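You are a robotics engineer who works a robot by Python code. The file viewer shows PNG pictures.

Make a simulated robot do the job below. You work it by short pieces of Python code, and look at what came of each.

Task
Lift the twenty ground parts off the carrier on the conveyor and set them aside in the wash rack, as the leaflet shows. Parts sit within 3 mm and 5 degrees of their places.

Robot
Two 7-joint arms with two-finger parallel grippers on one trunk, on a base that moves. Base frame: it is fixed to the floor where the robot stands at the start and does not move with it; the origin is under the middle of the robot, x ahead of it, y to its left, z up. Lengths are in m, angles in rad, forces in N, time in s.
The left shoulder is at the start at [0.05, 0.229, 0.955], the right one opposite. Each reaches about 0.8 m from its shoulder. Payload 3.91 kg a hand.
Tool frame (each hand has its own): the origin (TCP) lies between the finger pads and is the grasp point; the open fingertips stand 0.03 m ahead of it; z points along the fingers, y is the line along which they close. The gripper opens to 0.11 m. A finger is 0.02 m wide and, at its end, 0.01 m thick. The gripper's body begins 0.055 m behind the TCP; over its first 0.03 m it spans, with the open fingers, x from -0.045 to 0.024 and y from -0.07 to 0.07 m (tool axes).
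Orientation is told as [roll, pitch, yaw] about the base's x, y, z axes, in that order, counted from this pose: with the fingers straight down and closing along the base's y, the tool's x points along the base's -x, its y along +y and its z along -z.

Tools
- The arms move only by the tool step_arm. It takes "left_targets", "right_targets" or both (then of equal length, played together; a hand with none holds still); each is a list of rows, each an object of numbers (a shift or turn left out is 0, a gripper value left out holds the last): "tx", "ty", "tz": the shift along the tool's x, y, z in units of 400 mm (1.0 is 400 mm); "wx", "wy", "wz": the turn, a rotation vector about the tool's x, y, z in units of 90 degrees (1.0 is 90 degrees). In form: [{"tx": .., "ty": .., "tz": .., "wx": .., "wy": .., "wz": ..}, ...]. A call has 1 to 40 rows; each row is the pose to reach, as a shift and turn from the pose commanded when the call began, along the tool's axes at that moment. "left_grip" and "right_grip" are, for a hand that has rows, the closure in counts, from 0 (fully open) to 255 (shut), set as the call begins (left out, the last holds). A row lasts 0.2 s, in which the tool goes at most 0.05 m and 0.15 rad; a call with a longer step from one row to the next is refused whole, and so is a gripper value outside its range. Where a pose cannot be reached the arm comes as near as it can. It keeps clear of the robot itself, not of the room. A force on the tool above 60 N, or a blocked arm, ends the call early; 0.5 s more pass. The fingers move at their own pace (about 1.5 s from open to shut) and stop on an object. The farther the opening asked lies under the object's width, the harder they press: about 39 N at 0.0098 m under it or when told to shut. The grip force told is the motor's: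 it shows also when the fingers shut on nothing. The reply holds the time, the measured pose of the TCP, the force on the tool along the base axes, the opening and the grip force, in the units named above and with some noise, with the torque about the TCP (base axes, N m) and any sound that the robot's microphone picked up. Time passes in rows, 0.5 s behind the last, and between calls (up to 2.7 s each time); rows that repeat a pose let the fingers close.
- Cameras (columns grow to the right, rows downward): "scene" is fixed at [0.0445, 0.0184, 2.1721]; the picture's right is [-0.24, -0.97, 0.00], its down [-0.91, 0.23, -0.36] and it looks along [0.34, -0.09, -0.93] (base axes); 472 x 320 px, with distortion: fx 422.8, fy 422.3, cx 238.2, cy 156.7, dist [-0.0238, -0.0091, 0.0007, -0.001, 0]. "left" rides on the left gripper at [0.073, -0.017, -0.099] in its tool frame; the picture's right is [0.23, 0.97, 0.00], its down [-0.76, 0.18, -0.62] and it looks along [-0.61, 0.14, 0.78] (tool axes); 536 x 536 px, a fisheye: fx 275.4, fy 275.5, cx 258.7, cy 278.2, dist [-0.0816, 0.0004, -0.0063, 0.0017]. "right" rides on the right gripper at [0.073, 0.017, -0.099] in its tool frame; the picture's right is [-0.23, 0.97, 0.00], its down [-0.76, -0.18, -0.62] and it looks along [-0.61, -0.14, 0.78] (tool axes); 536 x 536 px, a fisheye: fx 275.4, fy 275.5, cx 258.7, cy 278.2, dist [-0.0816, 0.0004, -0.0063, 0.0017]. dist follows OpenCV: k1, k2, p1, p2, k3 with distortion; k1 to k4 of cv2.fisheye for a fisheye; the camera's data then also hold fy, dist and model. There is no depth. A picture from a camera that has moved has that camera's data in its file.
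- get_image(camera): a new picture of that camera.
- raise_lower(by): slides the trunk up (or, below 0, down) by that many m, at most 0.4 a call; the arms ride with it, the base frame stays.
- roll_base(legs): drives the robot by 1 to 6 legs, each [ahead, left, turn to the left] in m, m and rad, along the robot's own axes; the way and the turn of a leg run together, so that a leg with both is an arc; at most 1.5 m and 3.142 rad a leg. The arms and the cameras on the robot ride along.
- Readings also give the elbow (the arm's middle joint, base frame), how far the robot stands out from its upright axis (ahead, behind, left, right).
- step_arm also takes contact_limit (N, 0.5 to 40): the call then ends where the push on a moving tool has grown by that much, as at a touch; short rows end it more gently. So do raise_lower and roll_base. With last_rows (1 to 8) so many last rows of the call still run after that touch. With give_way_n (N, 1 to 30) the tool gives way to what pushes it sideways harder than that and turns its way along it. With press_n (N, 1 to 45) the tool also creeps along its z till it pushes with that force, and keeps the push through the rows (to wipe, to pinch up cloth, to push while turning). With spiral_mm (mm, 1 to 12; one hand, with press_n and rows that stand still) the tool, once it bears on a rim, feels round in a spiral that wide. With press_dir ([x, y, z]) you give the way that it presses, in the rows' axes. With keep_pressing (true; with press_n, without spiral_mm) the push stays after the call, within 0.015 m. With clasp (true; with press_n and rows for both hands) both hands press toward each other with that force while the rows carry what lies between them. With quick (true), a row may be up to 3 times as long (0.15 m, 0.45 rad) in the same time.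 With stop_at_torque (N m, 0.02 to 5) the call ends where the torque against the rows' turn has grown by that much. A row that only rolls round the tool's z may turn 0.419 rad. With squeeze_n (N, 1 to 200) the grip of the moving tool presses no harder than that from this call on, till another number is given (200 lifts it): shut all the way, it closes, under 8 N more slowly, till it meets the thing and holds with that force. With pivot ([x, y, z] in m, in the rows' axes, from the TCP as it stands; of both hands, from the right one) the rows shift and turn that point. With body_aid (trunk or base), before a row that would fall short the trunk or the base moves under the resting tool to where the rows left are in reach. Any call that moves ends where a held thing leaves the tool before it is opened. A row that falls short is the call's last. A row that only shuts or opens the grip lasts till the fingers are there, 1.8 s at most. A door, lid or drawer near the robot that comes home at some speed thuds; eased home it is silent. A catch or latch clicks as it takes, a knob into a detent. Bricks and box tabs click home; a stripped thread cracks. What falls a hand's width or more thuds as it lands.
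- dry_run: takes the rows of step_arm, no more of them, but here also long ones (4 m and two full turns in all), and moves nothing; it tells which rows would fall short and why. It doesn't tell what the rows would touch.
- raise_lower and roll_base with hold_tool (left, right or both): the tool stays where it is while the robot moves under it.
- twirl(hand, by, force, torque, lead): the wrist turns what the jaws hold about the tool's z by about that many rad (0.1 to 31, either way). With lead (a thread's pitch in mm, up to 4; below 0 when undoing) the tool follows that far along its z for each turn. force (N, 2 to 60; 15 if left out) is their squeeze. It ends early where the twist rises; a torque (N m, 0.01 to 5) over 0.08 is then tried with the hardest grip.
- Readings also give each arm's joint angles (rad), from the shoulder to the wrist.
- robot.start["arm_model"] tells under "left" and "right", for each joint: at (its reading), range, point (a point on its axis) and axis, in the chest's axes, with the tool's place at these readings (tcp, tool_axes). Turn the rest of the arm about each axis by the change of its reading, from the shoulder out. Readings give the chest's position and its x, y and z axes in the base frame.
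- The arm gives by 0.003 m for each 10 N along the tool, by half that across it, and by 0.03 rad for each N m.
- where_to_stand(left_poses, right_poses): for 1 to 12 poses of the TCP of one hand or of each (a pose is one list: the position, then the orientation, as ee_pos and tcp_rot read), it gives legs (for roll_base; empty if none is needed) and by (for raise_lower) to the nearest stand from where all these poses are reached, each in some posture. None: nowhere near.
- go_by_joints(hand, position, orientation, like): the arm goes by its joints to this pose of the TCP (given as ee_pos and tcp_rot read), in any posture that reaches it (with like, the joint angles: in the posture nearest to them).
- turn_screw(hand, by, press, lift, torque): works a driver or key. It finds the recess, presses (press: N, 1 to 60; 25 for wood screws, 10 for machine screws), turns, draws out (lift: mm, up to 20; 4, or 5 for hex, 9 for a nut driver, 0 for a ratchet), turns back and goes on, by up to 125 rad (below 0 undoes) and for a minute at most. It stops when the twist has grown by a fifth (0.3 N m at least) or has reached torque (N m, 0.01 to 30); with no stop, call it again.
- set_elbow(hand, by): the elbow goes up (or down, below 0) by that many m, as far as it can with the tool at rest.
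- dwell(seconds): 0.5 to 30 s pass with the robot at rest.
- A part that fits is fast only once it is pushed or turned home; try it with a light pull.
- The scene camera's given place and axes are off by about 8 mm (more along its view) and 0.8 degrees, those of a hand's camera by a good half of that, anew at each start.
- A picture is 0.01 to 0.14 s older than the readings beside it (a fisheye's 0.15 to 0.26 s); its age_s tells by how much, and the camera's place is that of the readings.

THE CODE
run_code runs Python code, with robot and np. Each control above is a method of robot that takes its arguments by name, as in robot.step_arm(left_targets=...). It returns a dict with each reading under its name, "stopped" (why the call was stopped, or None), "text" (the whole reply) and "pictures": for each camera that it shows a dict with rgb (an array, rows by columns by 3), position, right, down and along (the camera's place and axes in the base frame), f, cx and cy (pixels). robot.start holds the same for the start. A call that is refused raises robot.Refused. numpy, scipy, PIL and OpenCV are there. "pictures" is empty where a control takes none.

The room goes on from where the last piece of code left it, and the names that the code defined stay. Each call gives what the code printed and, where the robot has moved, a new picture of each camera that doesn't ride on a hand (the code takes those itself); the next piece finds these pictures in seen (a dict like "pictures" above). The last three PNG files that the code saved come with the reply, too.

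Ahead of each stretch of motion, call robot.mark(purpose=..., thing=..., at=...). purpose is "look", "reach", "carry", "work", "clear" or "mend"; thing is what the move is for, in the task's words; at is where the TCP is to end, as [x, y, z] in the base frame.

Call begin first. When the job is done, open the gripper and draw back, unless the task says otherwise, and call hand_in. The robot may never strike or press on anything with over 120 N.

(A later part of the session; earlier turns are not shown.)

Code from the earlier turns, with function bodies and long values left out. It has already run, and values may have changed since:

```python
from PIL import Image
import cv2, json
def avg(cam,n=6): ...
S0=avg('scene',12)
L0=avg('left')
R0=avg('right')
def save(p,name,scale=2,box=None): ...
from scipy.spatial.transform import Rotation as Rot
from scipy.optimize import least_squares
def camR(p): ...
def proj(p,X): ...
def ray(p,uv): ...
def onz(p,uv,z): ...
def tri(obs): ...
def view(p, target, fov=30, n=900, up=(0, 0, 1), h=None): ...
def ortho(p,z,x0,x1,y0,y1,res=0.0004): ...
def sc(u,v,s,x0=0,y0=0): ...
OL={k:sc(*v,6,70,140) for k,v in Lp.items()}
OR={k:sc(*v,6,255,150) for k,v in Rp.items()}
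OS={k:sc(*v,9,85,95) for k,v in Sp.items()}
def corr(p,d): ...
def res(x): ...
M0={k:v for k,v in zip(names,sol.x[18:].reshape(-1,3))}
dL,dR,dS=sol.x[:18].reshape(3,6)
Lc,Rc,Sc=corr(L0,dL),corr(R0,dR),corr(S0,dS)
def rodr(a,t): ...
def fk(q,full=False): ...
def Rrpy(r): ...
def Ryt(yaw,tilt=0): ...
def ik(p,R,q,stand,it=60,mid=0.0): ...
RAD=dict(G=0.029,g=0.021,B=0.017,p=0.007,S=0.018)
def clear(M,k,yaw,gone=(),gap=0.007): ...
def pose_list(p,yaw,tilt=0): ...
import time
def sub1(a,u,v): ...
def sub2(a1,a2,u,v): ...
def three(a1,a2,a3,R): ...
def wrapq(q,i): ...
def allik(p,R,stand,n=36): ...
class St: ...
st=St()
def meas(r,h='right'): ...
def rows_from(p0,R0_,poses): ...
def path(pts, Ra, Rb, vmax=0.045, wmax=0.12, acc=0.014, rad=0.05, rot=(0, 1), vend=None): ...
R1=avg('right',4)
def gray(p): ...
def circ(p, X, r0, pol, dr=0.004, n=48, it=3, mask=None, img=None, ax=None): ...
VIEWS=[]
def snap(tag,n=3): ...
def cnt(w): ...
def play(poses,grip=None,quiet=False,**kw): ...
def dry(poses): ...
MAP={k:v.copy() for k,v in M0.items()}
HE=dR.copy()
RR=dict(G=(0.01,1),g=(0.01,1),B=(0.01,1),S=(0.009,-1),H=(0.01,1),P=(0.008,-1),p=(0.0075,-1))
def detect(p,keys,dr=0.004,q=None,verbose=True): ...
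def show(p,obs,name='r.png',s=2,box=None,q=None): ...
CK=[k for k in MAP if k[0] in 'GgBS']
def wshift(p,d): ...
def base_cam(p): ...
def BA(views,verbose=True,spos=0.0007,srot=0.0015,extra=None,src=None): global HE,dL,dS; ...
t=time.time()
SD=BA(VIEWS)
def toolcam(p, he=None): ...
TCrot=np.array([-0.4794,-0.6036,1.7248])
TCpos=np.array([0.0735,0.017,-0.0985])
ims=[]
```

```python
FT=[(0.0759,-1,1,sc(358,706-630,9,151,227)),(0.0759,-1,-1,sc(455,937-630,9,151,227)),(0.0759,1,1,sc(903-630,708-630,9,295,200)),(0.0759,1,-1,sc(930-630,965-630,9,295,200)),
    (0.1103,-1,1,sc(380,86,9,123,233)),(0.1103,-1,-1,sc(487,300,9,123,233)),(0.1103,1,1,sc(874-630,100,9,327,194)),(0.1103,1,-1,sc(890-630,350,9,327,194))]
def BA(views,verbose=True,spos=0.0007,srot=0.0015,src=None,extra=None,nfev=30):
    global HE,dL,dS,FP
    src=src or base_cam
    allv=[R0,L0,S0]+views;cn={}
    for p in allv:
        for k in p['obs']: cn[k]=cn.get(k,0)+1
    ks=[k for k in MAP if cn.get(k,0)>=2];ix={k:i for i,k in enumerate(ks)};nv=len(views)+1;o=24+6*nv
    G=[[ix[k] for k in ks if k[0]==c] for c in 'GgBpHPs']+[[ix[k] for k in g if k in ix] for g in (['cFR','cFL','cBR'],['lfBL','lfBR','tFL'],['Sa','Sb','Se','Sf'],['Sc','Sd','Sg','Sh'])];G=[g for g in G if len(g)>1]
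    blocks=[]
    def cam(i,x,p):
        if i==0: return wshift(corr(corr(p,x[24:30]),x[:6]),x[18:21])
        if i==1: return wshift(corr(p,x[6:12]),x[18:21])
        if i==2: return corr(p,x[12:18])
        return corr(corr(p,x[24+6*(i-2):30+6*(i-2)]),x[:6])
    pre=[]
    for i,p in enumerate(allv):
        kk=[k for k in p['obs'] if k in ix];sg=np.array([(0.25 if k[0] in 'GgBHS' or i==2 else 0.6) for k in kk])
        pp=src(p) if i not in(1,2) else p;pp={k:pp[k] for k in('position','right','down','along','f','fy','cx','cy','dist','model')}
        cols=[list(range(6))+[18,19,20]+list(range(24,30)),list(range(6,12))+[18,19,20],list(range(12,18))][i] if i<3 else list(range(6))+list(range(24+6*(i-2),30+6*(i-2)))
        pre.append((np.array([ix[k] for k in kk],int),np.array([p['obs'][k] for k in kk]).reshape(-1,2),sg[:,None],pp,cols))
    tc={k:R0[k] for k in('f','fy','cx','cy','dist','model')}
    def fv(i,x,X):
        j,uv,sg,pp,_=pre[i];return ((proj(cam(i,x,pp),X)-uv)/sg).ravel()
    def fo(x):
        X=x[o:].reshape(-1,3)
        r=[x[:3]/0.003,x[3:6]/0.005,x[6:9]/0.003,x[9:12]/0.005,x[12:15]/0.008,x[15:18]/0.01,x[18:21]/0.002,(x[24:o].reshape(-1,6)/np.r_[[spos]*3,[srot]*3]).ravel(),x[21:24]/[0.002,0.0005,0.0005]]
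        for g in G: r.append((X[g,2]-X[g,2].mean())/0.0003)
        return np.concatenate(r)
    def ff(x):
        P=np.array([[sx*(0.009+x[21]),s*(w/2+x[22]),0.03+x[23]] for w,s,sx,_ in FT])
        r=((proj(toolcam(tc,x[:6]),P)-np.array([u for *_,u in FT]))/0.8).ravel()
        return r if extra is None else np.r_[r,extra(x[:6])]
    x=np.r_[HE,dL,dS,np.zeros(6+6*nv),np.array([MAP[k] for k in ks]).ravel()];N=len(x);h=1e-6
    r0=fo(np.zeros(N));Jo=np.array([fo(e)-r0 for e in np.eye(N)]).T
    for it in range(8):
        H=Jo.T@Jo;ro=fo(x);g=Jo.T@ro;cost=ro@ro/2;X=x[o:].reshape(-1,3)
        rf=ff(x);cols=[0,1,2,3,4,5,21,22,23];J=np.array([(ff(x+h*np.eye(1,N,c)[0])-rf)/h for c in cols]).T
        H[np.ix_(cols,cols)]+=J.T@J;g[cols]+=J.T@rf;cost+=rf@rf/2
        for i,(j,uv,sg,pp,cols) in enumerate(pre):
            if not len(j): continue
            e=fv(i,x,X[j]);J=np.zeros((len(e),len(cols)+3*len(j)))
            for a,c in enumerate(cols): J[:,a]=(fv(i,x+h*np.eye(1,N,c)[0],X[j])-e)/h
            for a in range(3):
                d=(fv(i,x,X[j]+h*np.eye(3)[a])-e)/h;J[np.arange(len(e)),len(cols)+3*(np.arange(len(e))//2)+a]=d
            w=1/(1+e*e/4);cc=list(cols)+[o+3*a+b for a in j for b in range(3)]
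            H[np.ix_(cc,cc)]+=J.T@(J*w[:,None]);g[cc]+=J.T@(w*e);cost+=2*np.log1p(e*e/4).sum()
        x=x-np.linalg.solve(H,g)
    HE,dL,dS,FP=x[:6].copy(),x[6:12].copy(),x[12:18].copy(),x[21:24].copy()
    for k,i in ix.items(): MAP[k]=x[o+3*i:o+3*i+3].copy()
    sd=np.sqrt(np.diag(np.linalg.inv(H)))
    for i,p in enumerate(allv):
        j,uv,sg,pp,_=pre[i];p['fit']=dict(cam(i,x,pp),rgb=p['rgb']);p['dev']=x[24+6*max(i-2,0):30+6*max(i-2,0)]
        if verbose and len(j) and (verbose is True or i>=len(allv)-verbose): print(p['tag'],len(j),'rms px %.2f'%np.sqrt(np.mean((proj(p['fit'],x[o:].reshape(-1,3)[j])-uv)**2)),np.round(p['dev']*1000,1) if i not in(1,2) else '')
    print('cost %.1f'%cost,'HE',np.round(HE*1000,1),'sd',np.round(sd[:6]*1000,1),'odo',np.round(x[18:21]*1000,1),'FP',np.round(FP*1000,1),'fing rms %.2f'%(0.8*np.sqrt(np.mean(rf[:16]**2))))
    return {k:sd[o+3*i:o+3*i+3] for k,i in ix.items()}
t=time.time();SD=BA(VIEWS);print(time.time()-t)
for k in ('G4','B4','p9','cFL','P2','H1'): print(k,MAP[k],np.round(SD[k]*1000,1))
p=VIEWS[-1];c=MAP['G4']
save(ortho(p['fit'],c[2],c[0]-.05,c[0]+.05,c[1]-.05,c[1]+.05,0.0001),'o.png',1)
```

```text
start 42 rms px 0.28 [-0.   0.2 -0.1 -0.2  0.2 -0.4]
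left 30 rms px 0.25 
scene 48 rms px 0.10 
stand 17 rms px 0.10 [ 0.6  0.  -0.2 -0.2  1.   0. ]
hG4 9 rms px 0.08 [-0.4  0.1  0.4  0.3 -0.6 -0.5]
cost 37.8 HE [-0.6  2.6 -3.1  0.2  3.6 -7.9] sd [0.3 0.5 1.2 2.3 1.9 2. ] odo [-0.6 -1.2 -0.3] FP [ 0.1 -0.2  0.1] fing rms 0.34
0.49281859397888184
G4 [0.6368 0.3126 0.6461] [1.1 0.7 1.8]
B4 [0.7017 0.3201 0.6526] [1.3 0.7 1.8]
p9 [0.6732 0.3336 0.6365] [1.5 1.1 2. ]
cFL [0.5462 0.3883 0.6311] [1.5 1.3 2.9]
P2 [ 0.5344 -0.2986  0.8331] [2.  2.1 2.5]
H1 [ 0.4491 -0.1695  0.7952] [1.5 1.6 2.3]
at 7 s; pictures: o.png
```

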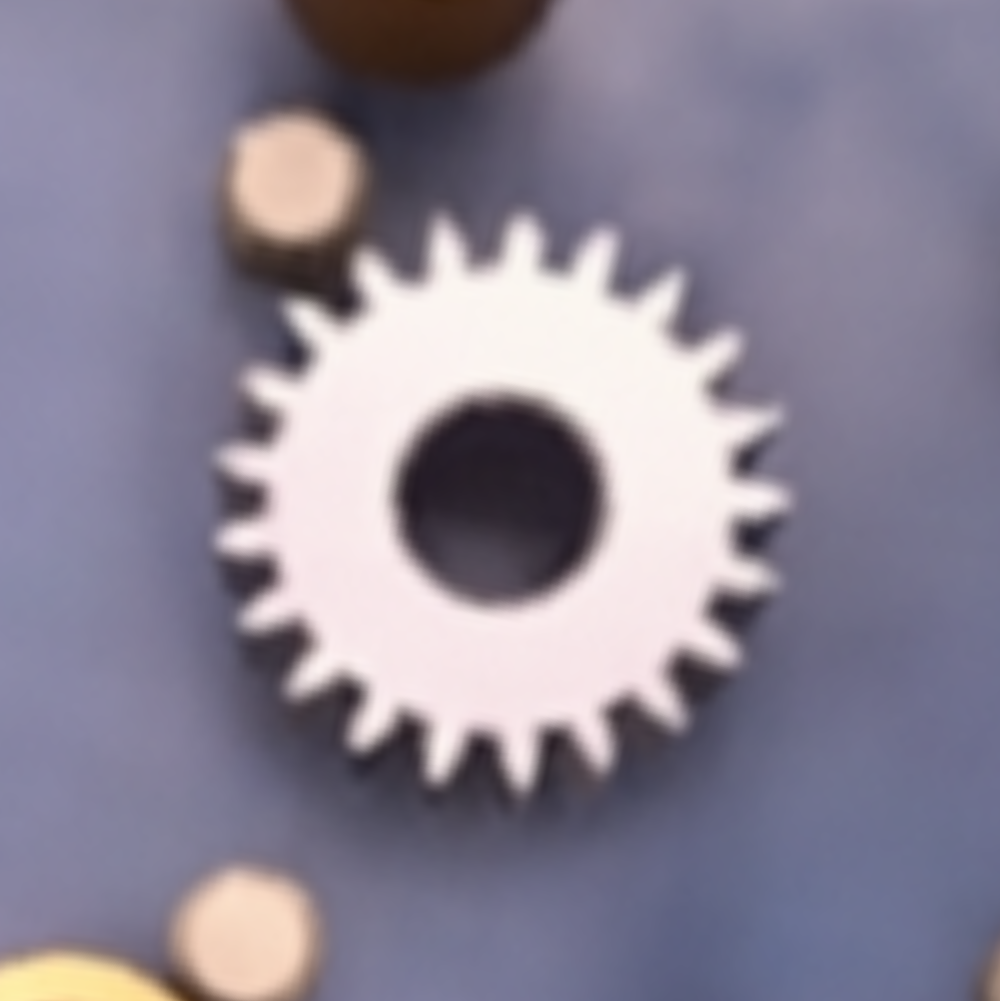

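```python
def toolpose(p):
    q=p['fit'];tc=toolcam(q);R=camR(q)@camR(tc).T;return q['position']-R@tc['position'],R
def handmask(p,w,held=None):
    m=np.zeros((536,536),np.uint8);q=toolcam(p)
    cv2.fillPoly(m,[np.array([(92,330),(260,312),(432,280),(460,290),(490,440),(400,536),(130,536),(62,440)])],1)
    for s in(-1,1):
        for (xa,ya,z0,z1) in((0.011,0.012,-0.055,0.031),(0.013,0.021,-0.055,0.008)):
            P=np.array([[x,s*(w/2+y),z] for x in(-xa,xa) for y in(-0.001,ya) for z in np.linspace(z0,z1,5)])
            cv2.fillConvexPoly(m,cv2.convexHull(proj(q,P).round().astype(np.int32)),1)
    if held:
        for (rr,z0,z1) in held:
            P=np.array([[rr*np.cos(a),rr*np.sin(a),z] for a in np.linspace(0,6.3,24) for z in(z0,z1)])
            cv2.fillConvexPoly(m,cv2.convexHull(proj(q,P).round().astype(np.int32)),1)
    return m
def visible(p,q,X,r,m):
    an=np.linspace(0,6.28,12);uv=proj(q,X+r*np.c_[np.cos(an),np.sin(an),0*an]).round().astype(int)
    if (np.hypot(uv[:,0]-258.7,uv[:,1]-278.2)>262).any() or uv.min()<2 or uv.max()>533: return False
    return not m[uv[:,1],uv[:,0]].any()
def detect(p,keys,dr=0.003,q=None,verbose=False,held=None,maxang=58,maxsh=0.005):
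    q=q or corr(p,HE);out={};m=handmask(p,p['r']['right_width'],held)
    for k in keys:
        r0,pol=RR[k[0]];d=MAP[k]-q['position']
        if np.degrees(np.arctan2(np.hypot(*d[:2]),-d[2]))>maxang or not visible(p,q,MAP[k],r0+0.002,m): continue
        c=circ(q,MAP[k],r0,pol,dr=dr)
        if c is None: continue
        good=c['n']>0.8 and c['rms']<0.00055 and abs(c['r']-r0)<0.0014 and c['w']>0.8 and np.linalg.norm(c['X']-MAP[k])<maxsh
        if verbose: print(' ',k,np.round((c['X']-MAP[k])[:2]*1000,1),'r %.4f rms %.4f n %.2f w %.1f'%(c['r'],c['rms'],c['n'],c['w']),good)
        if good: out[k]=c['uv']
    return out
for k,kk in (('Sf','Sa'),('Sh','Sc'),('p12','p1'),('P1','P2')): MAP[k]=onz(S0['fit'],OS[k],MAP[kk][2])[0]
ON=set(CK)
def look(tag,keys=None,verbose=False,held=None):
    p=snap(tag);p['obs']=detect(p,keys if keys is not None else sorted(ON),verbose=verbose,held=held);BA(VIEWS,verbose=1)
    st.p,st.R=toolpose(p);pm,Rm=meas(st.r)
    print('tool fit - reading',np.round((st.p-pm)*1000,1),np.round(Rot.from_matrix(st.R@Rm.T).as_rotvec()*1000,1),sorted(p['obs']))
    return p
st.p,st.R=toolpose(VIEWS[-1]);print(st.p,meas(st.r)[0])
RAD.update(G=0.0295,p=0.0075)
print([(y,round(clear(MAP,'G4',y,gap=0.008)[0]*1000)) for y in range(-20,25,5)])
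c=MAP['G4'];r=play(path([st.p,np.r_[c[:2],0.69]],st.R,Ryt(2)))
p=look('nG4',verbose=True);print(MAP['G4'],st.p);show(p,p['obs'])
```

```text
[0.6409 0.3166 0.758 ] [0.6404 0.317  0.7592]
[(-20, 9), (-15, 11), (-10, 14), (-5, 17), (0, 17), (5, 15), (10, 13), (15, 13), (20, 12)]
t 8.2 n 5 pos [0.6371 0.3122 0.6921] err [ 0.3 -0.4  2.1] [ 4.  3. -1.] F [0.4, -0.2, 0.6] w 0.0759 0.0 q [1.587, 0.347, -1.822, 1.335, 1.644, -1.33, 1.335] elb [0.557, 0.0286, 0.9509] 
    ["right joints allow a turn about the tool's z of: [1.571, -4.189]"]
  B2 [-0.3 -0.1] r 0.0109 rms 0.0001 n 1.00 w 10.8 True
  G2 [-0.2 -2.1] r 0.0096 rms 0.0005 n 1.00 w 3.0 True
  G4 [ 0.4 -0.6] r 0.0107 rms 0.0002 n 1.00 w 10.4 True
  g1 [-0.3 -1.5] r 0.0101 rms 0.0002 n 1.00 w 2.5 True
nG4 4 rms px 0.05 [ 0.2 -0.2  0.5  0.1  0.3 -0.3]
cost 39.0 HE [-0.5  2.6 -3.2  0.2  3.3 -8.1] sd [0.3 0.5 1.2 2.1 1.8 2. ] odo [-0.5 -0.9 -0.2] FP [ 0.1 -0.2  0.1] fing rms 0.34
tool fit - reading [ 0.1  0.  -0.7] [-0.5 -1.8  0.7] ['B2', 'G2', 'G4', 'g1']
[0.6364 0.3124 0.6473] [0.6372 0.3122 0.6914]
at 8 s; pictures: scene, r.png
```

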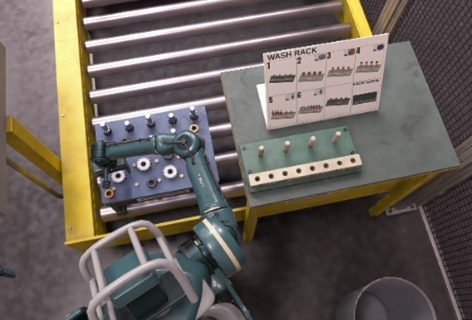

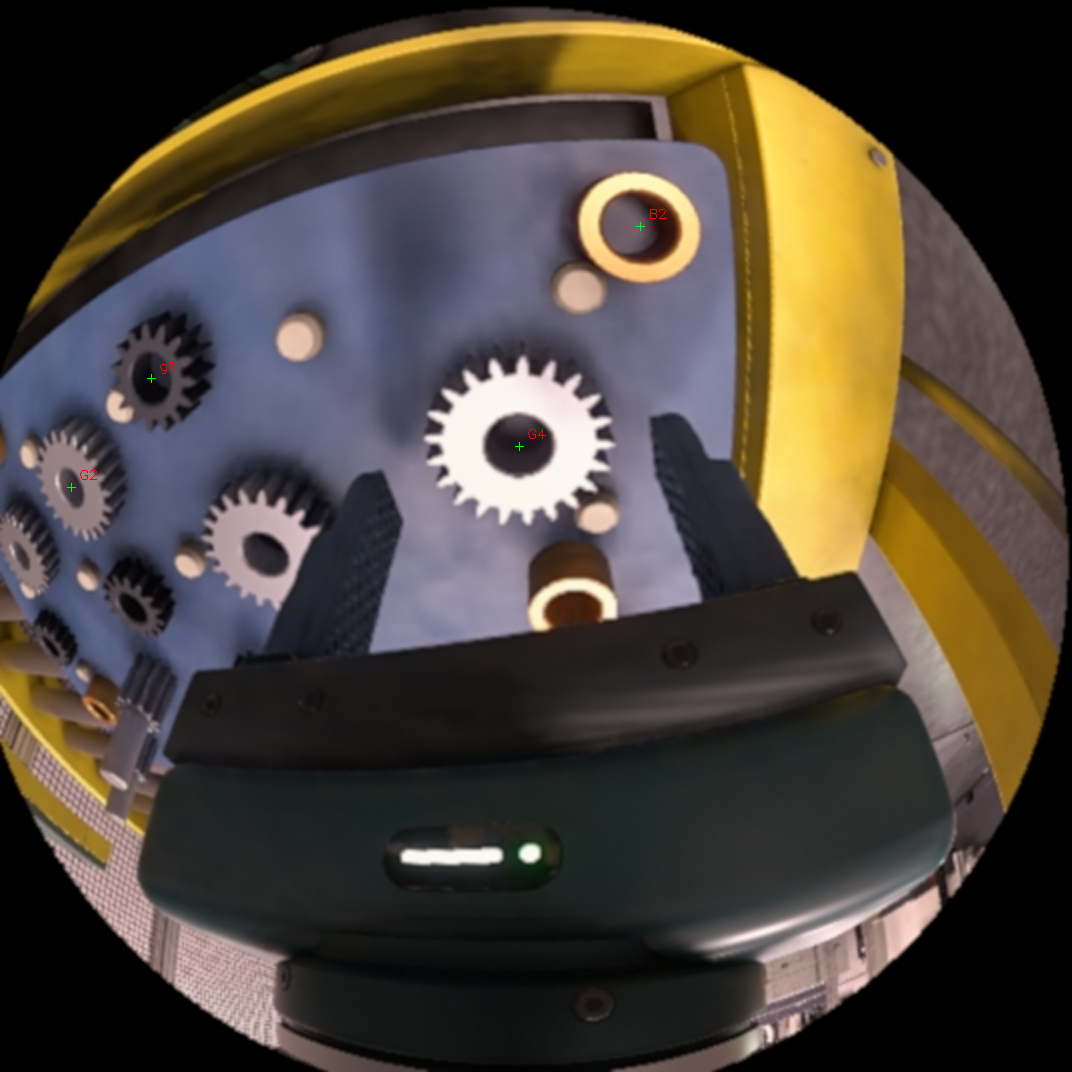

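```python
def overlay(p,circles,box,s=6,name='o.png',q=None,gam=0.7):
    q=q or p['fit'];x0,y0,x1,y1=box
    im=cv2.resize((255*(p['rgb'][y0:y1,x0:x1]/255.)**gam).astype(np.uint8),None,fx=s,fy=s,interpolation=cv2.INTER_CUBIC)
    an=np.linspace(0,2*np.pi,60)
    for X,r_,col in circles:
        uv=(proj(q,np.array(X)+r_*np.c_[np.cos(an),np.sin(an),0*an])-[x0,y0]+.5)*s-.5
        for u in uv: cv2.circle(im,tuple(int(round(v)) for v in u),1,col,-1)
    Image.fromarray(im).save(name)
cs=[]
for k,r_,t_ in (('G4',0.0295,0.014),('G3',0.0295,0.014),('g1',0.0215,0.014),('B4',0.0165,0.021),('B2',0.0165,0.021)):
    cs+=[(MAP[k],r_,(255,0,0)),(MAP[k]-[0,0,t_],r_,(0,255,0))]
overlay(p,cs,(45,140,325,325),5)
```

```text
at 8 s; pictures: o.png
```

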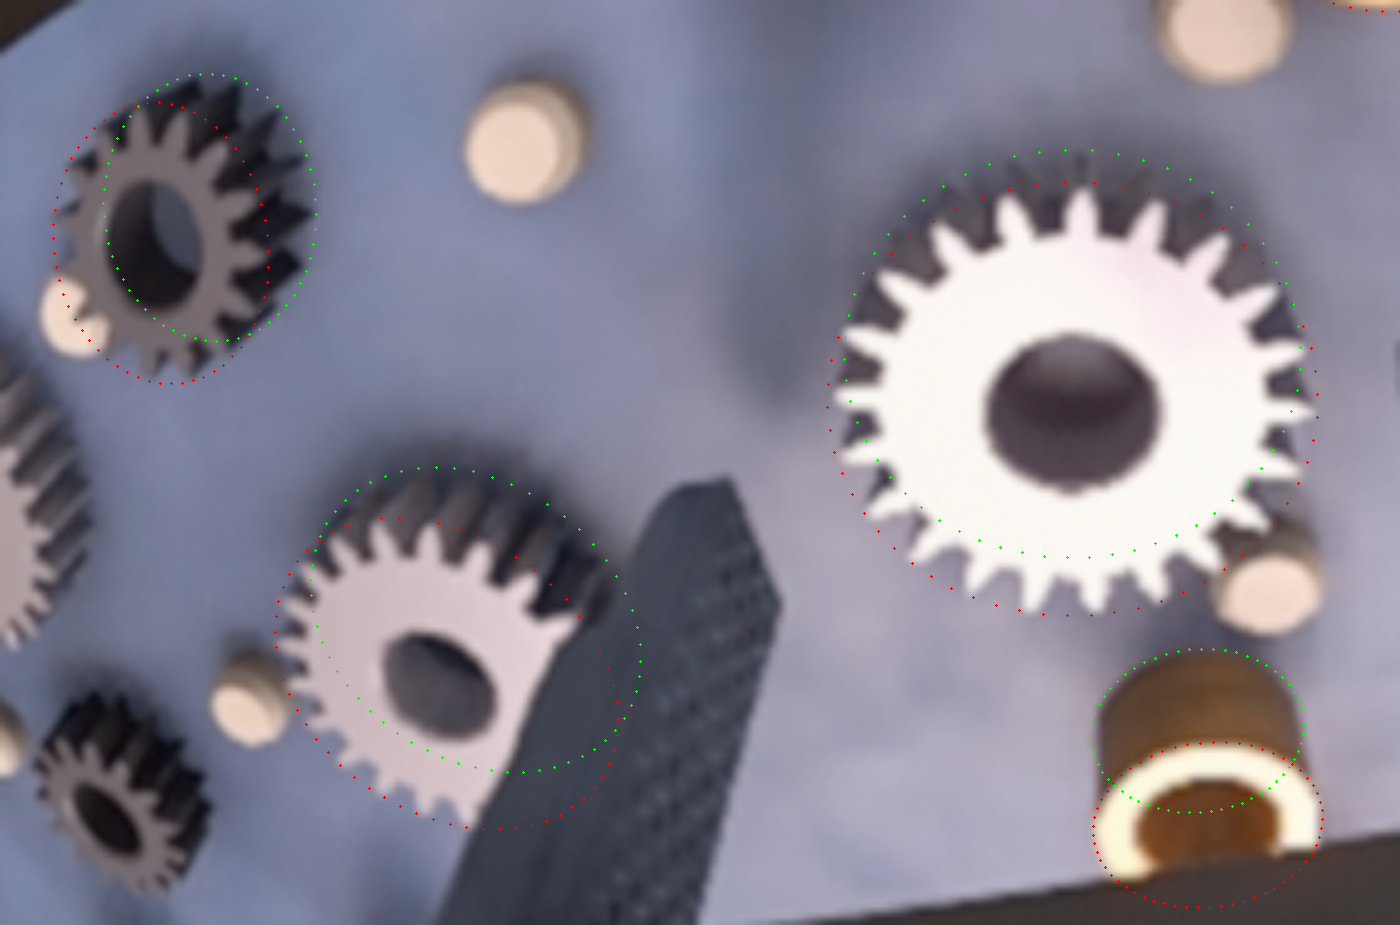

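```python
TH=dict(G=0.014,g=0.014,B=0.0205)
def hold(n=1): return [(st.p.copy(),st.R.copy())]*n
c=MAP['G4'];tg=np.r_[c[:2],c[2]-0.0115+0.03]
robot.mark(purpose='reach',thing='large gear',at=[float(v) for v in tg])
r=play(path([st.p,tg],st.R,Ryt(2)),contact_limit=8)
if not r['stopped']:
    r=play(hold(1),255);ON.discard('G4')
    p=snap('gG4');p['obs']=detect(p,sorted(ON));BA(VIEWS,verbose=1)
    tc=toolcam(p);h=circ(tc,[0,0,0.0185],0.0106,1);print(h,toolpose(p)[0])
    overlay(p,[(h['X'],0.0106,(255,0,0)),(h['X'],0.0295,(255,0,0))],(160,150,360,330),5,q=tc)
```

```text
t 9.5 n 3 pos [0.6372 0.3116 0.6692] err [ 0.8 -0.8  3.4] [ 2.  1. -1.] F [-0.3, -0.8, 6.7] w 0.076 0.5 q [1.545, 0.333, -1.833, 1.309, 1.616, -1.302, 1.33] elb [0.5594, 0.0352, 0.9386] 
    ["right joints allow a turn about the tool's z of: [1.745, -4.189]"]
t 10.7 n 1 pos [0.6376 0.3134 0.6696] err [1.2 1.  3.8] [-1. -2.  1.] F [0.6, 1.0, 8.2] w 0.0563 38.5 q [1.545, 0.33, -1.831, 1.304, 1.616, -1.304, 1.328] elb [0.5609, 0.0325, 0.9389] 
    ["right joints allow a turn about the tool's z of: [1.745, -4.189]"]
gG4 3 rms px 0.08 [-0.5 -0.2  1.3 -0.1  0.3 -0.1]
cost 42.6 HE [-0.6  2.7 -3.2  0.3  3.7 -8.2] sd [0.3 0.5 1.2 2.  1.8 2. ] odo [-0.2 -0.3 -0.1] FP [ 0.1 -0.2  0.1] fing rms 0.34
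{'X': array([ 0.0017, -0.0003,  0.0185]), 'r': np.float64(0.010528393398999716), 'rms': np.float64(8.945156783579482e-05), 'n': np.float64(1.0), 'w': np.float64(11.09203587232165), 'uv': array([257.9908, 243.2651])} [0.637  0.3138 0.6683]
at 11 s; pictures: scene, o.png
```

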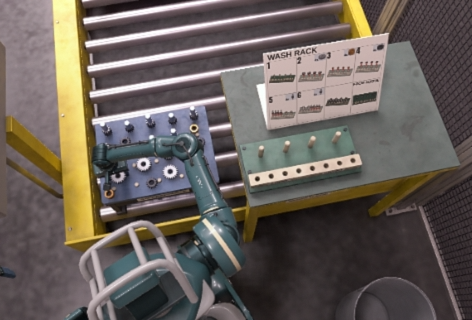

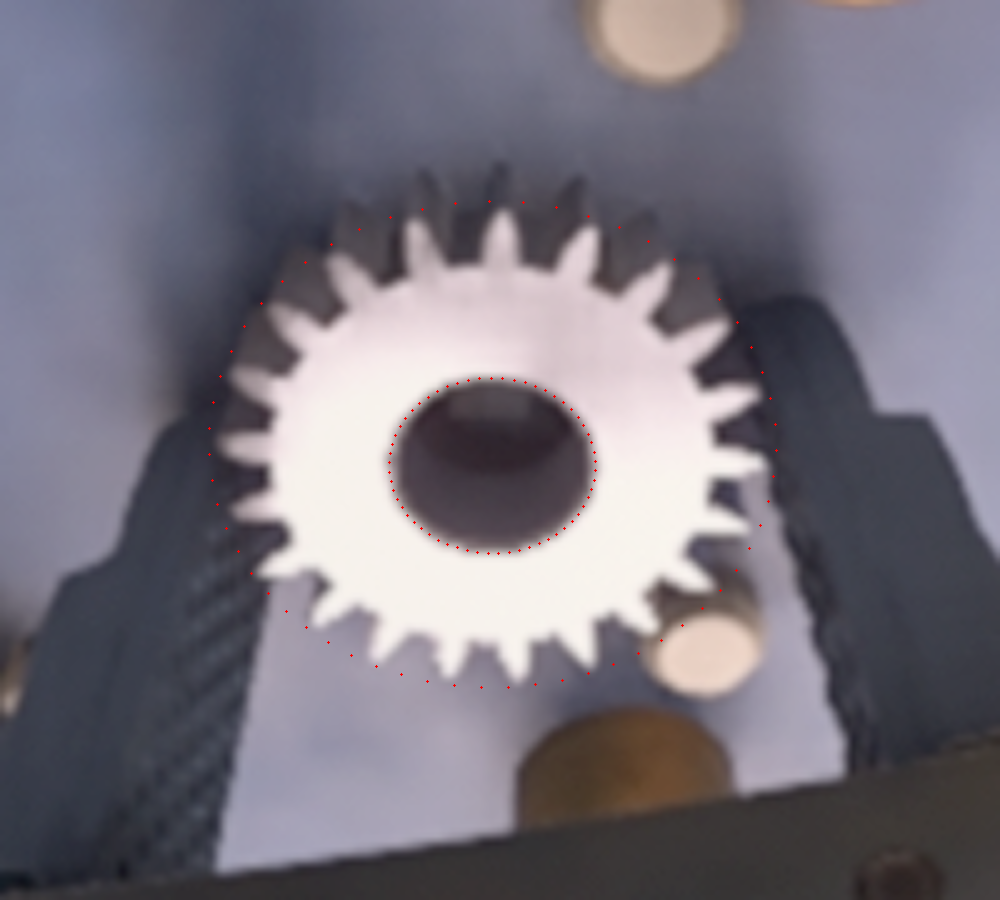

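```python
ZT=0.035
def held_ring(p,zt,r0=0.0107):
    h=circ(toolcam(p),[0,0,zt],r0,1,dr=0.004);return h
print(held_ring(p,0.021))
RY=Ryt(-35)
c=MAP['P1'];tg=np.r_[c[:2],c[2]+ZT+0.045]
ps=path([st.p,np.r_[st.p[:2],0.80],(0.565,-0.04,0.925),tg],st.R,RY,rad=[0.07,0.12],rot=(0.08,0.95))
print(tg,dry(ps))
robot.mark(purpose='carry',thing='large gear',at=[float(c[0]),float(c[1]),0.80])
r=play(ps)
p=snap('hP1');print(held_ring(p,0.021));q=corr(p,HE)
show(p,{k:proj(q,MAP[k])[0] for k in MAP if k[0] in 'PHs'})
```

```text
{'X': array([ 0.0003, -0.0007,  0.021 ]), 'r': np.float64(0.010746045296851211), 'rms': np.float64(9.167673050533374e-05), 'n': np.float64(1.0), 'w': np.float64(10.894999987192271), 'uv': array([257.9907, 243.2656])}
[ 0.5405 -0.2085  0.9131] right hand would fall short: row 14, 15, 16, 17, 18 (row 14: joint 6 at its end (1 is at the shoulder); short by 0.028 m and 0.035 rad; another posture of the arm reaches the last pose; with body_aid the robot looks for a place from which the rows are in reach)
t 14.0 n 18 pos [ 0.5605 -0.0739  0.9114] err [ 20.  134.6  -1.7] [-5. -4. 90.] F [0.2, 0.0, -2.0] w 0.0563 38.9 q [2.11, 1.548, -1.59, 2.051, 1.834, -2.021, 1.475] elb [0.3886, -0.282, 0.9659] 
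    ['right hand out of reach, approached as far as the arm can: row 14 (row 14: joint 6 at its end (1 is at the shoulder); short by 0.025 m and 0.017 rad)', "right joints allow a turn about the tool's z of: [1.396, -4.363]"]
{'X': array([ 0.0002, -0.0004,  0.021 ]), 'r': np.float64(0.010622368236148958), 'rms': np.float64(0.00024218582889697044), 'n': np.float64(0.8958333333333334), 'w': np.float64(9.107999785183093), 'uv': array([258.6367, 243.2597])}
at 14 s; pictures: scene, r.png
```

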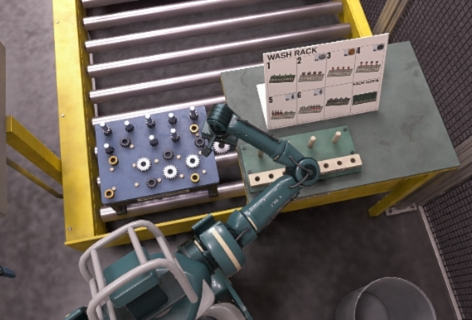

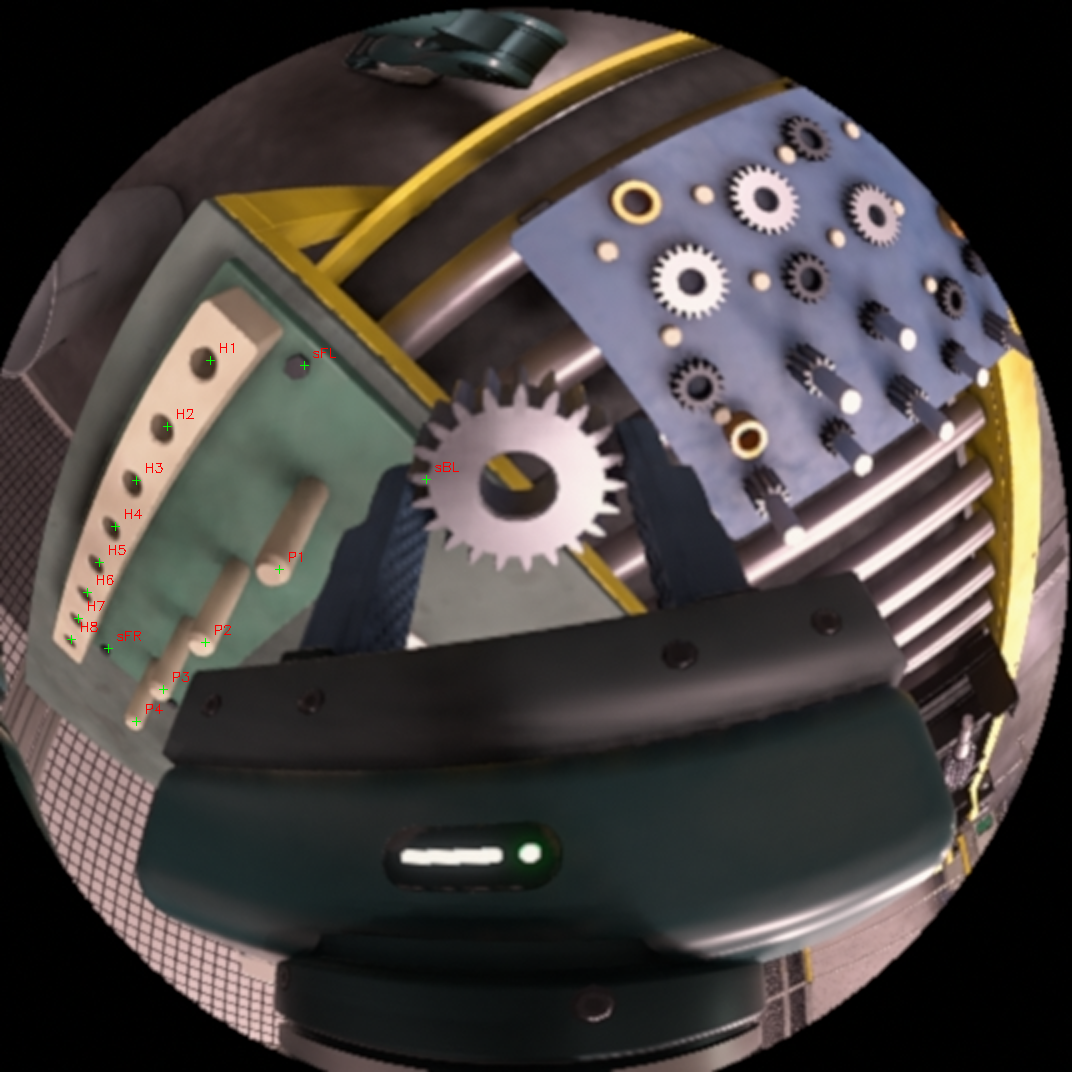

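```python
RR['H']=(0.0105,1)
p['obs']=detect(p,sorted(ON)+['H1','H2','H3'],dr=0.004,verbose=True,held=[(0.031,0.02,0.036)],maxsh=0.008);BA(VIEWS,verbose=2)
st.p,st.R=toolpose(p);print(st.p,meas(st.r)[0])
stand=(0.1162,0.1897,0.391,0.955)
def fam(pp,R,stand=stand):
    d,o=allik(np.array(pp),R,stand,n=36);o=[x for x in o if x[1][5]<0 and x[1][2]<0.5 and x[2][2]>0.9]
    print(np.round(pp,3),'d %.3f'%d)
    for m,q,e in sorted(o,key=lambda x:x[1][2]): print('    m %.2f'%m,np.round(q,2),np.round(e,3))
fam(st.p,st.R);fam([0.5405,-0.2085,0.91],RY);fam([0.525,-0.48,0.91],RY);fam([0.636,0.312,0.67],Ryt(0));fam([0.555,0.035,0.67],Ryt(0))
```

```text
B1 [-1.3 -2.6] r 0.0102 rms 0.0002 n 1.00 w 5.4 True
  B3 [-0.9 -2. ] r 0.0097 rms 0.0003 n 1.00 w 4.7 True
  G1 [-1.1 -2.4] r 0.0102 rms 0.0002 n 1.00 w 5.5 True
  G2 [-1.1 -2.1] r 0.0100 rms 0.0002 n 1.00 w 4.9 True
  G3 [-1.2 -1.4] r 0.0096 rms 0.0005 n 1.00 w 3.4 True
  Sa [-0.6 -2.4] r 0.0092 rms 0.0004 n 0.62 w 3.5 False
  Sb [-0.6 -1.1] r 0.0092 rms 0.0004 n 1.00 w 3.6 True
  Sd [-0.8 -0.4] r 0.0091 rms 0.0006 n 1.00 w 2.8 False
  Sf [0.  0.9] r 0.0095 rms 0.0005 n 0.92 w 3.0 True
  Sg [ 0.7 -1.6] r 0.0098 rms 0.0004 n 1.00 w 3.5 True
  Sh [-1.1  1. ] r 0.0093 rms 0.0004 n 1.00 w 3.4 True
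  g1 [-1.1 -2.4] r 0.0099 rms 0.0004 n 0.98 w 1.8 True
  g2 [-1.  -1.9] r 0.0101 rms 0.0003 n 1.00 w 2.4 True
  g3 [-0.9 -1.9] r 0.0101 rms 0.0002 n 1.00 w 3.2 True
  g4 [-0.  -0.2] r 0.0089 rms 0.0006 n 1.00 w 1.5 False
  H1 [-2.6 -3.7] r 0.0084 rms 0.0003 n 1.00 w 5.0 False
  H2 [-2.6 -4.1] r 0.0085 rms 0.0003 n 1.00 w 4.1 False
  H3 [-2.5 -4.8] r 0.0083 rms 0.0005 n 1.00 w 3.5 False
gG4 3 rms px 0.09 [-0.7 -0.4  1.4 -0.1  0.3 -0.1]
hP1 12 rms px 0.09 [ 0.8 -0.3  0.2  0.8  0.2  0.7]
cost 48.2 HE [-0.5  2.8 -3.7  1.   2.7 -7.1] sd [0.3 0.5 1.2 1.8 1.5 1.5] odo [-1. -1. -0.] FP [ 0.1 -0.   0.1] fing rms 0.32
[ 0.5599 -0.0731  0.9109] [ 0.5605 -0.0739  0.9114]
[ 0.56  -0.073  0.911] d 0.349
    m 0.09 [ 0.19  2.48 -0.29  2.06  2.39 -1.2   1.01] [ 0.3   -0.194  1.195]
    m 0.23 [ 0.24  2.34 -0.23  2.06  2.27 -1.31  1.12] [ 0.308 -0.225  1.165]
    m 0.37 [ 0.28  2.19 -0.18  2.06  2.17 -1.43  1.21] [ 0.318 -0.25   1.131]
    m 0.45 [ 0.33  2.05 -0.12  2.06  2.07 -1.56  1.29] [ 0.331 -0.269  1.094]
    m 0.31 [ 0.36  1.9  -0.05  2.06  1.99 -1.7   1.36] [ 0.347 -0.281  1.055]
    m 0.17 [ 0.36  1.75  0.04  2.06  1.92 -1.84  1.41] [ 0.365 -0.285  1.015]
    m 0.03 [ 0.02  1.61  0.47  2.06  1.85 -1.98  1.46] [ 0.384 -0.282  0.976]
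[ 0.54  -0.208  0.91 ] d 0.384
    m 0.09 [ 1.3   1.94 -0.91  1.91  1.81 -1.92  1.05] [ 0.279 -0.31   0.992]
    m 0.22 [ 1.04  2.03 -0.77  1.91  1.9  -1.78  1.01] [ 0.264 -0.304  1.031]
    m 0.00 [ 0.32  2.57 -0.75  1.91  2.44 -1.18  0.61] [ 0.257 -0.195  1.199]
    m 0.10 [ 0.44  2.46 -0.71  1.91  2.31 -1.28  0.72] [ 0.249 -0.225  1.172]
    m 0.36 [ 0.85  2.14 -0.71  1.91  1.99 -1.65  0.95] [ 0.253 -0.292  1.069]
    m 0.21 [ 0.56  2.35 -0.69  1.91  2.19 -1.4   0.81] [ 0.246 -0.252  1.141]
    m 0.32 [ 0.7   2.24 -0.69  1.91  2.08 -1.52  0.89] [ 0.247 -0.274  1.106]
[ 0.525 -0.48   0.91 ] d 0.570
    m 0.06 [-1.09  2.2  -1.98  0.88 -1.77 -1.76 -0.89] [ 0.484 -0.188  1.04 ]
    m 0.17 [-0.98  2.23 -1.91  0.88 -1.93 -1.69 -0.87] [ 0.479 -0.186  1.058]
    m 0.28 [-0.87  2.25 -1.84  0.88 -2.08 -1.62 -0.83] [ 0.47  -0.185  1.076]
    m 0.30 [-0.76  2.27 -1.77  0.88 -2.24 -1.56 -0.79] [ 0.46  -0.187  1.092]
    m 0.28 [-0.65  2.28 -1.7   0.88 -2.4  -1.5  -0.74] [ 0.447 -0.19   1.106]
    m 0.28 [-0.54  2.29 -1.62  0.88 -2.56 -1.46 -0.68] [ 0.432 -0.194  1.118]
    m 0.13 [-0.43  2.29 -1.54  0.88 -2.73 -1.42 -0.62] [ 0.416 -0.201  1.127]
    m 0.16 [ 0.13  2.21 -1.18  0.88  2.7  -1.43 -0.25] [ 0.335 -0.248  1.126]
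    m 0.33 [ 0.24  2.18 -1.11  0.88  2.54 -1.46 -0.18] [ 0.322 -0.259  1.116]
    m 0.42 [ 0.36  2.15 -1.05  0.88  2.37 -1.51 -0.12] [ 0.311 -0.269  1.104]
    m 0.44 [ 0.47  2.11 -0.99  0.88  2.21 -1.57 -0.07] [ 0.302 -0.278  1.089]
    m 0.38 [ 0.59  2.07 -0.93  0.88  2.06 -1.63 -0.03] [ 0.296 -0.287  1.073]
    m 0.31 [ 0.72  2.02 -0.89  0.88  1.9  -1.7  -0.  ] [ 0.293 -0.294  1.055]
    m 0.24 [ 0.85  1.98 -0.85  0.88  1.75 -1.77  0.02] [ 0.293 -0.3    1.037]
    m 0.01 [ 1.35  1.83 -0.85  0.88  1.27 -1.99  0.  ] [ 0.309 -0.307  0.982]
    m 0.16 [ 1.    1.93 -0.82  0.88  1.59 -1.85  0.02] [ 0.296 -0.304  1.018]
    m 0.09 [ 1.16  1.88 -0.82  0.88  1.43 -1.92  0.02] [ 0.301 -0.306  1.   ]
[0.636 0.312 0.67 ] d 0.507
    m 0.00 [ 1.93  0.06 -2.56  1.31  2.36 -0.85  1.14] [0.526 0.104 1.048]
    m 0.15 [ 1.86  0.14 -2.42  1.31  2.17 -0.93  1.23] [0.538 0.084 1.03 ]
    m 0.30 [ 1.79  0.21 -2.27  1.31  2.   -1.03  1.3 ] [0.548 0.066 1.008]
    m 0.46 [ 1.7   0.27 -2.11  1.31  1.84 -1.13  1.34] [0.554 0.05  0.984]
    m 0.63 [ 1.6   0.32 -1.94  1.31  1.69 -1.23  1.36] [0.558 0.038 0.957]
    m 0.67 [ 1.49  0.35 -1.76  1.31  1.56 -1.34  1.37] [0.557 0.03  0.928]
[0.555 0.035 0.67 ] d 0.322
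    m 0.04 [ 2.08  1.16 -2.52  2.16  1.47 -1.07  1.32] [ 0.472 -0.214  1.006]
    m 0.35 [ 1.77  1.27 -2.14  2.16  1.4  -1.22  1.3 ] [ 0.461 -0.23   0.965]
    m 0.35 [ 1.23  1.31 -1.54  2.16  1.33 -1.38  1.27] [ 0.449 -0.239  0.923]
    m 0.01 [-0.76  2.56  0.03  2.16  1.85 -0.45  1.25] [ 0.494 -0.087  1.128]
    m 0.16 [-0.78  2.41  0.12  2.16  1.71 -0.6   1.31] [ 0.492 -0.126  1.106]
    m 0.31 [-0.82  2.26  0.24  2.16  1.62 -0.76  1.33] [ 0.487 -0.161  1.078]
    m 0.25 [-0.9   2.11  0.39  2.16  1.54 -0.91  1.34] [ 0.48  -0.191  1.044]
at 14 s; pictures: none, as the robot has not moved
```

```python
def cyc(k,peg,yaw,RYk=RY,zh=0.91):
    c=MAP[k];g=MAP[peg];Rk=Ryt(yaw)
    return [(np.r_[0.58,-0.06,0.885],Ryt((yaw-35)/2)),(np.r_[c[:2],0.79],Rk),(np.r_[c[:2],0.67],Rk),(np.r_[c[:2],0.79],Rk),(np.r_[0.58,-0.06,0.885],Ryt((yaw-35)/2)),(np.r_[g[:2],zh],RYk),(np.r_[g[:2],0.80],RYk),(np.r_[g[:2],0.89],RYk)]
for up in (0.0,0.02,0.035,0.05,0.065):
    g=MAP['P1'];seq=[(np.r_[g[:2],0.91],RY),(np.r_[g[:2],0.80],RY),(np.r_[g[:2],0.89],RY)]+cyc('g4','P4',-15)+cyc('G1','P2',0)[:6]
    print(up,dry([(a-[0,0,up],b) for a,b in seq]))
```

```text
0.0 right hand would fall short: row 1, 2, 3, 4 (row 1: joint 6 at its end (1 is at the shoulder); short by 0.136 m and 0.087 rad; another posture of the arm reaches the last pose; with body_aid the robot looks for a place from which the rows are in reach)
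0.02 right hand would fall short: row 1, 2, 3, 4 (row 1: joint 6 at its end (1 is at the shoulder); short by 0.135 m and 0.087 rad; another posture of the arm reaches the last pose; with body_aid the robot looks for a place from which the rows are in reach)
0.035 right hand would fall short: row 1, 2, 3, 4 (row 1: joint 6 at its end (1 is at the shoulder); short by 0.138 m and 0.087 rad; another posture of the arm reaches the last pose; with body_aid the robot looks for a place from which the rows are in reach)
0.05 right hand would fall short: row 1, 2, 3, 4 (row 1: joint 6 at its end (1 is at the shoulder); short by 0.143 m and 0.087 rad; another posture of the arm reaches the last pose; with body_aid the robot looks for a place from which the rows are in reach)
0.065 right hand would fall short: row 1, 2 (row 1: joint 6 at its end (1 is at the shoulder); short by 0.149 m and 0.087 rad; another posture of the arm reaches the last pose; with body_aid the robot looks for a place from which the rows are in reach)
at 14 s; pictures: scene
```

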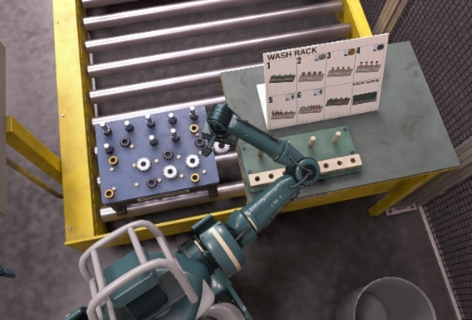

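```python
for up in (0.02,0.035,0.05,0.065):
    g=MAP['P1'];seq=[(st.p.copy(),st.R),(np.r_[g[:2],0.91],RY),(np.r_[g[:2],0.80],RY),(np.r_[g[:2],0.89],RY)]+cyc('g4','P4',-15)+cyc('G1','P2',0)[:6]
    print(up,dry([(a-[0,0,up],b) for a,b in seq]))
rr=robot.dry_run(right_targets=rows_from(st.p,st.R,[(st.p-[0,0,0.05],st.R)]));print({k:v for k,v in rr.items() if k!='pictures'})
```

```text
0.02 every row is in reach
0.035 every row is in reach
0.05 every row is in reach
0.065 every row is in reach
{'stopped': None, 'text': 'every row is in reach', 'every row is in reach': ''}
at 14 s; pictures: scene
```

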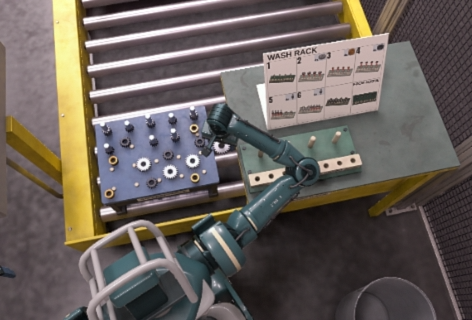

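```python
def go(poses,grip=None,**kw):
    t=dry(poses)
    if t!='every row is in reach': raise RuntimeError(t)
    r=play(poses,grip,**kw)
    if 'out of reach' in r['text']: st.p,st.R=meas(r);raise RuntimeError('fell short')
    return r
robot.mark(purpose='carry',thing='large gear',at=[float(MAP['P1'][0]),float(MAP['P1'][1]),0.80])
r=robot.raise_lower(by=0.04,hold_tool='right');print(r['text']);st.r=r;st.p,st.R=meas(r)
c=MAP['P1'];tg=np.r_[c[:2]+[-0.002,-0.003],0.91]
r=go(path([st.p,tg],st.R,RY))
p=snap('hP1b');print(held_ring(p,0.021));q=corr(p,HE)
show(p,{k:proj(q,MAP[k])[0] for k in MAP if k[0] in 'PHs'})
```

```text
time_s: 15.2
left_ee_pos: [0.2809, 0.6301, 1.0408]
left_tcp_rot: [0.0, -0.001, 0.391]
left_force: [0.5, -0.2, -0.4]
left_wrist_torque: [0.01, 0.0, 0.02]
left_width: 0.1101
left_gripper_force: 0.1
left_joint angles: [2.66, 1.229, -2.0, 1.929, 2.128, -2.012, 0.75]
left_elbow: [0.0227, 0.7084, 1.0938]
right_ee_pos: [0.5607, -0.0743, 0.9111]
right_tcp_rot: [0.005, -0.003, -0.52]
right_force: [0.4, 1.5, -1.3]
right_wrist_torque: [-0.01, -0.01, 0.03]
right_width: 0.0563
right_gripper_force: 38.7
right_joint angles: [2.178, 1.606, -1.768, 2.107, 1.77, -1.925, 1.45]
right_elbow: [0.3755, -0.2879, 0.9909]
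trunk travel left (down, up): [-0.213, 0.29]
robot x, y, heading: [0.1155, 0.1896, 0.39]
stands out: [0.369, 0.295, 0.582, 0.6]
chest position: [0.1166, 0.1883, 0.9893]
chest axes: [[0.9245, 0.3811, -0.0002], [-0.3811, 0.9245, 0.0001], [0.0002, 0.0, 1.0]]
t 16.9 n 6 pos [ 0.5379 -0.2133  0.9101] err [-0.6 -1.8  0.1] [-9. -0. -3.] F [0.4, -0.3, -2.8] w 0.0563 38.6 q [1.782, 1.916, -1.333, 1.963, 1.67, -2.002, 1.065] elb [0.2822, -0.3118, 0.9702] 
    ["right joints allow a turn about the tool's z of: [1.92, -4.014]"]
{'X': array([ 0.0004, -0.0005,  0.021 ]), 'r': np.float64(0.010881881052334393), 'rms': np.float64(0.00038329270563290045), 'n': np.float64(0.9583333333333334), 'w': np.float64(6.433792413935869), 'uv': array([258.2952, 243.0295])}
at 17 s; pictures: scene, r.png
```

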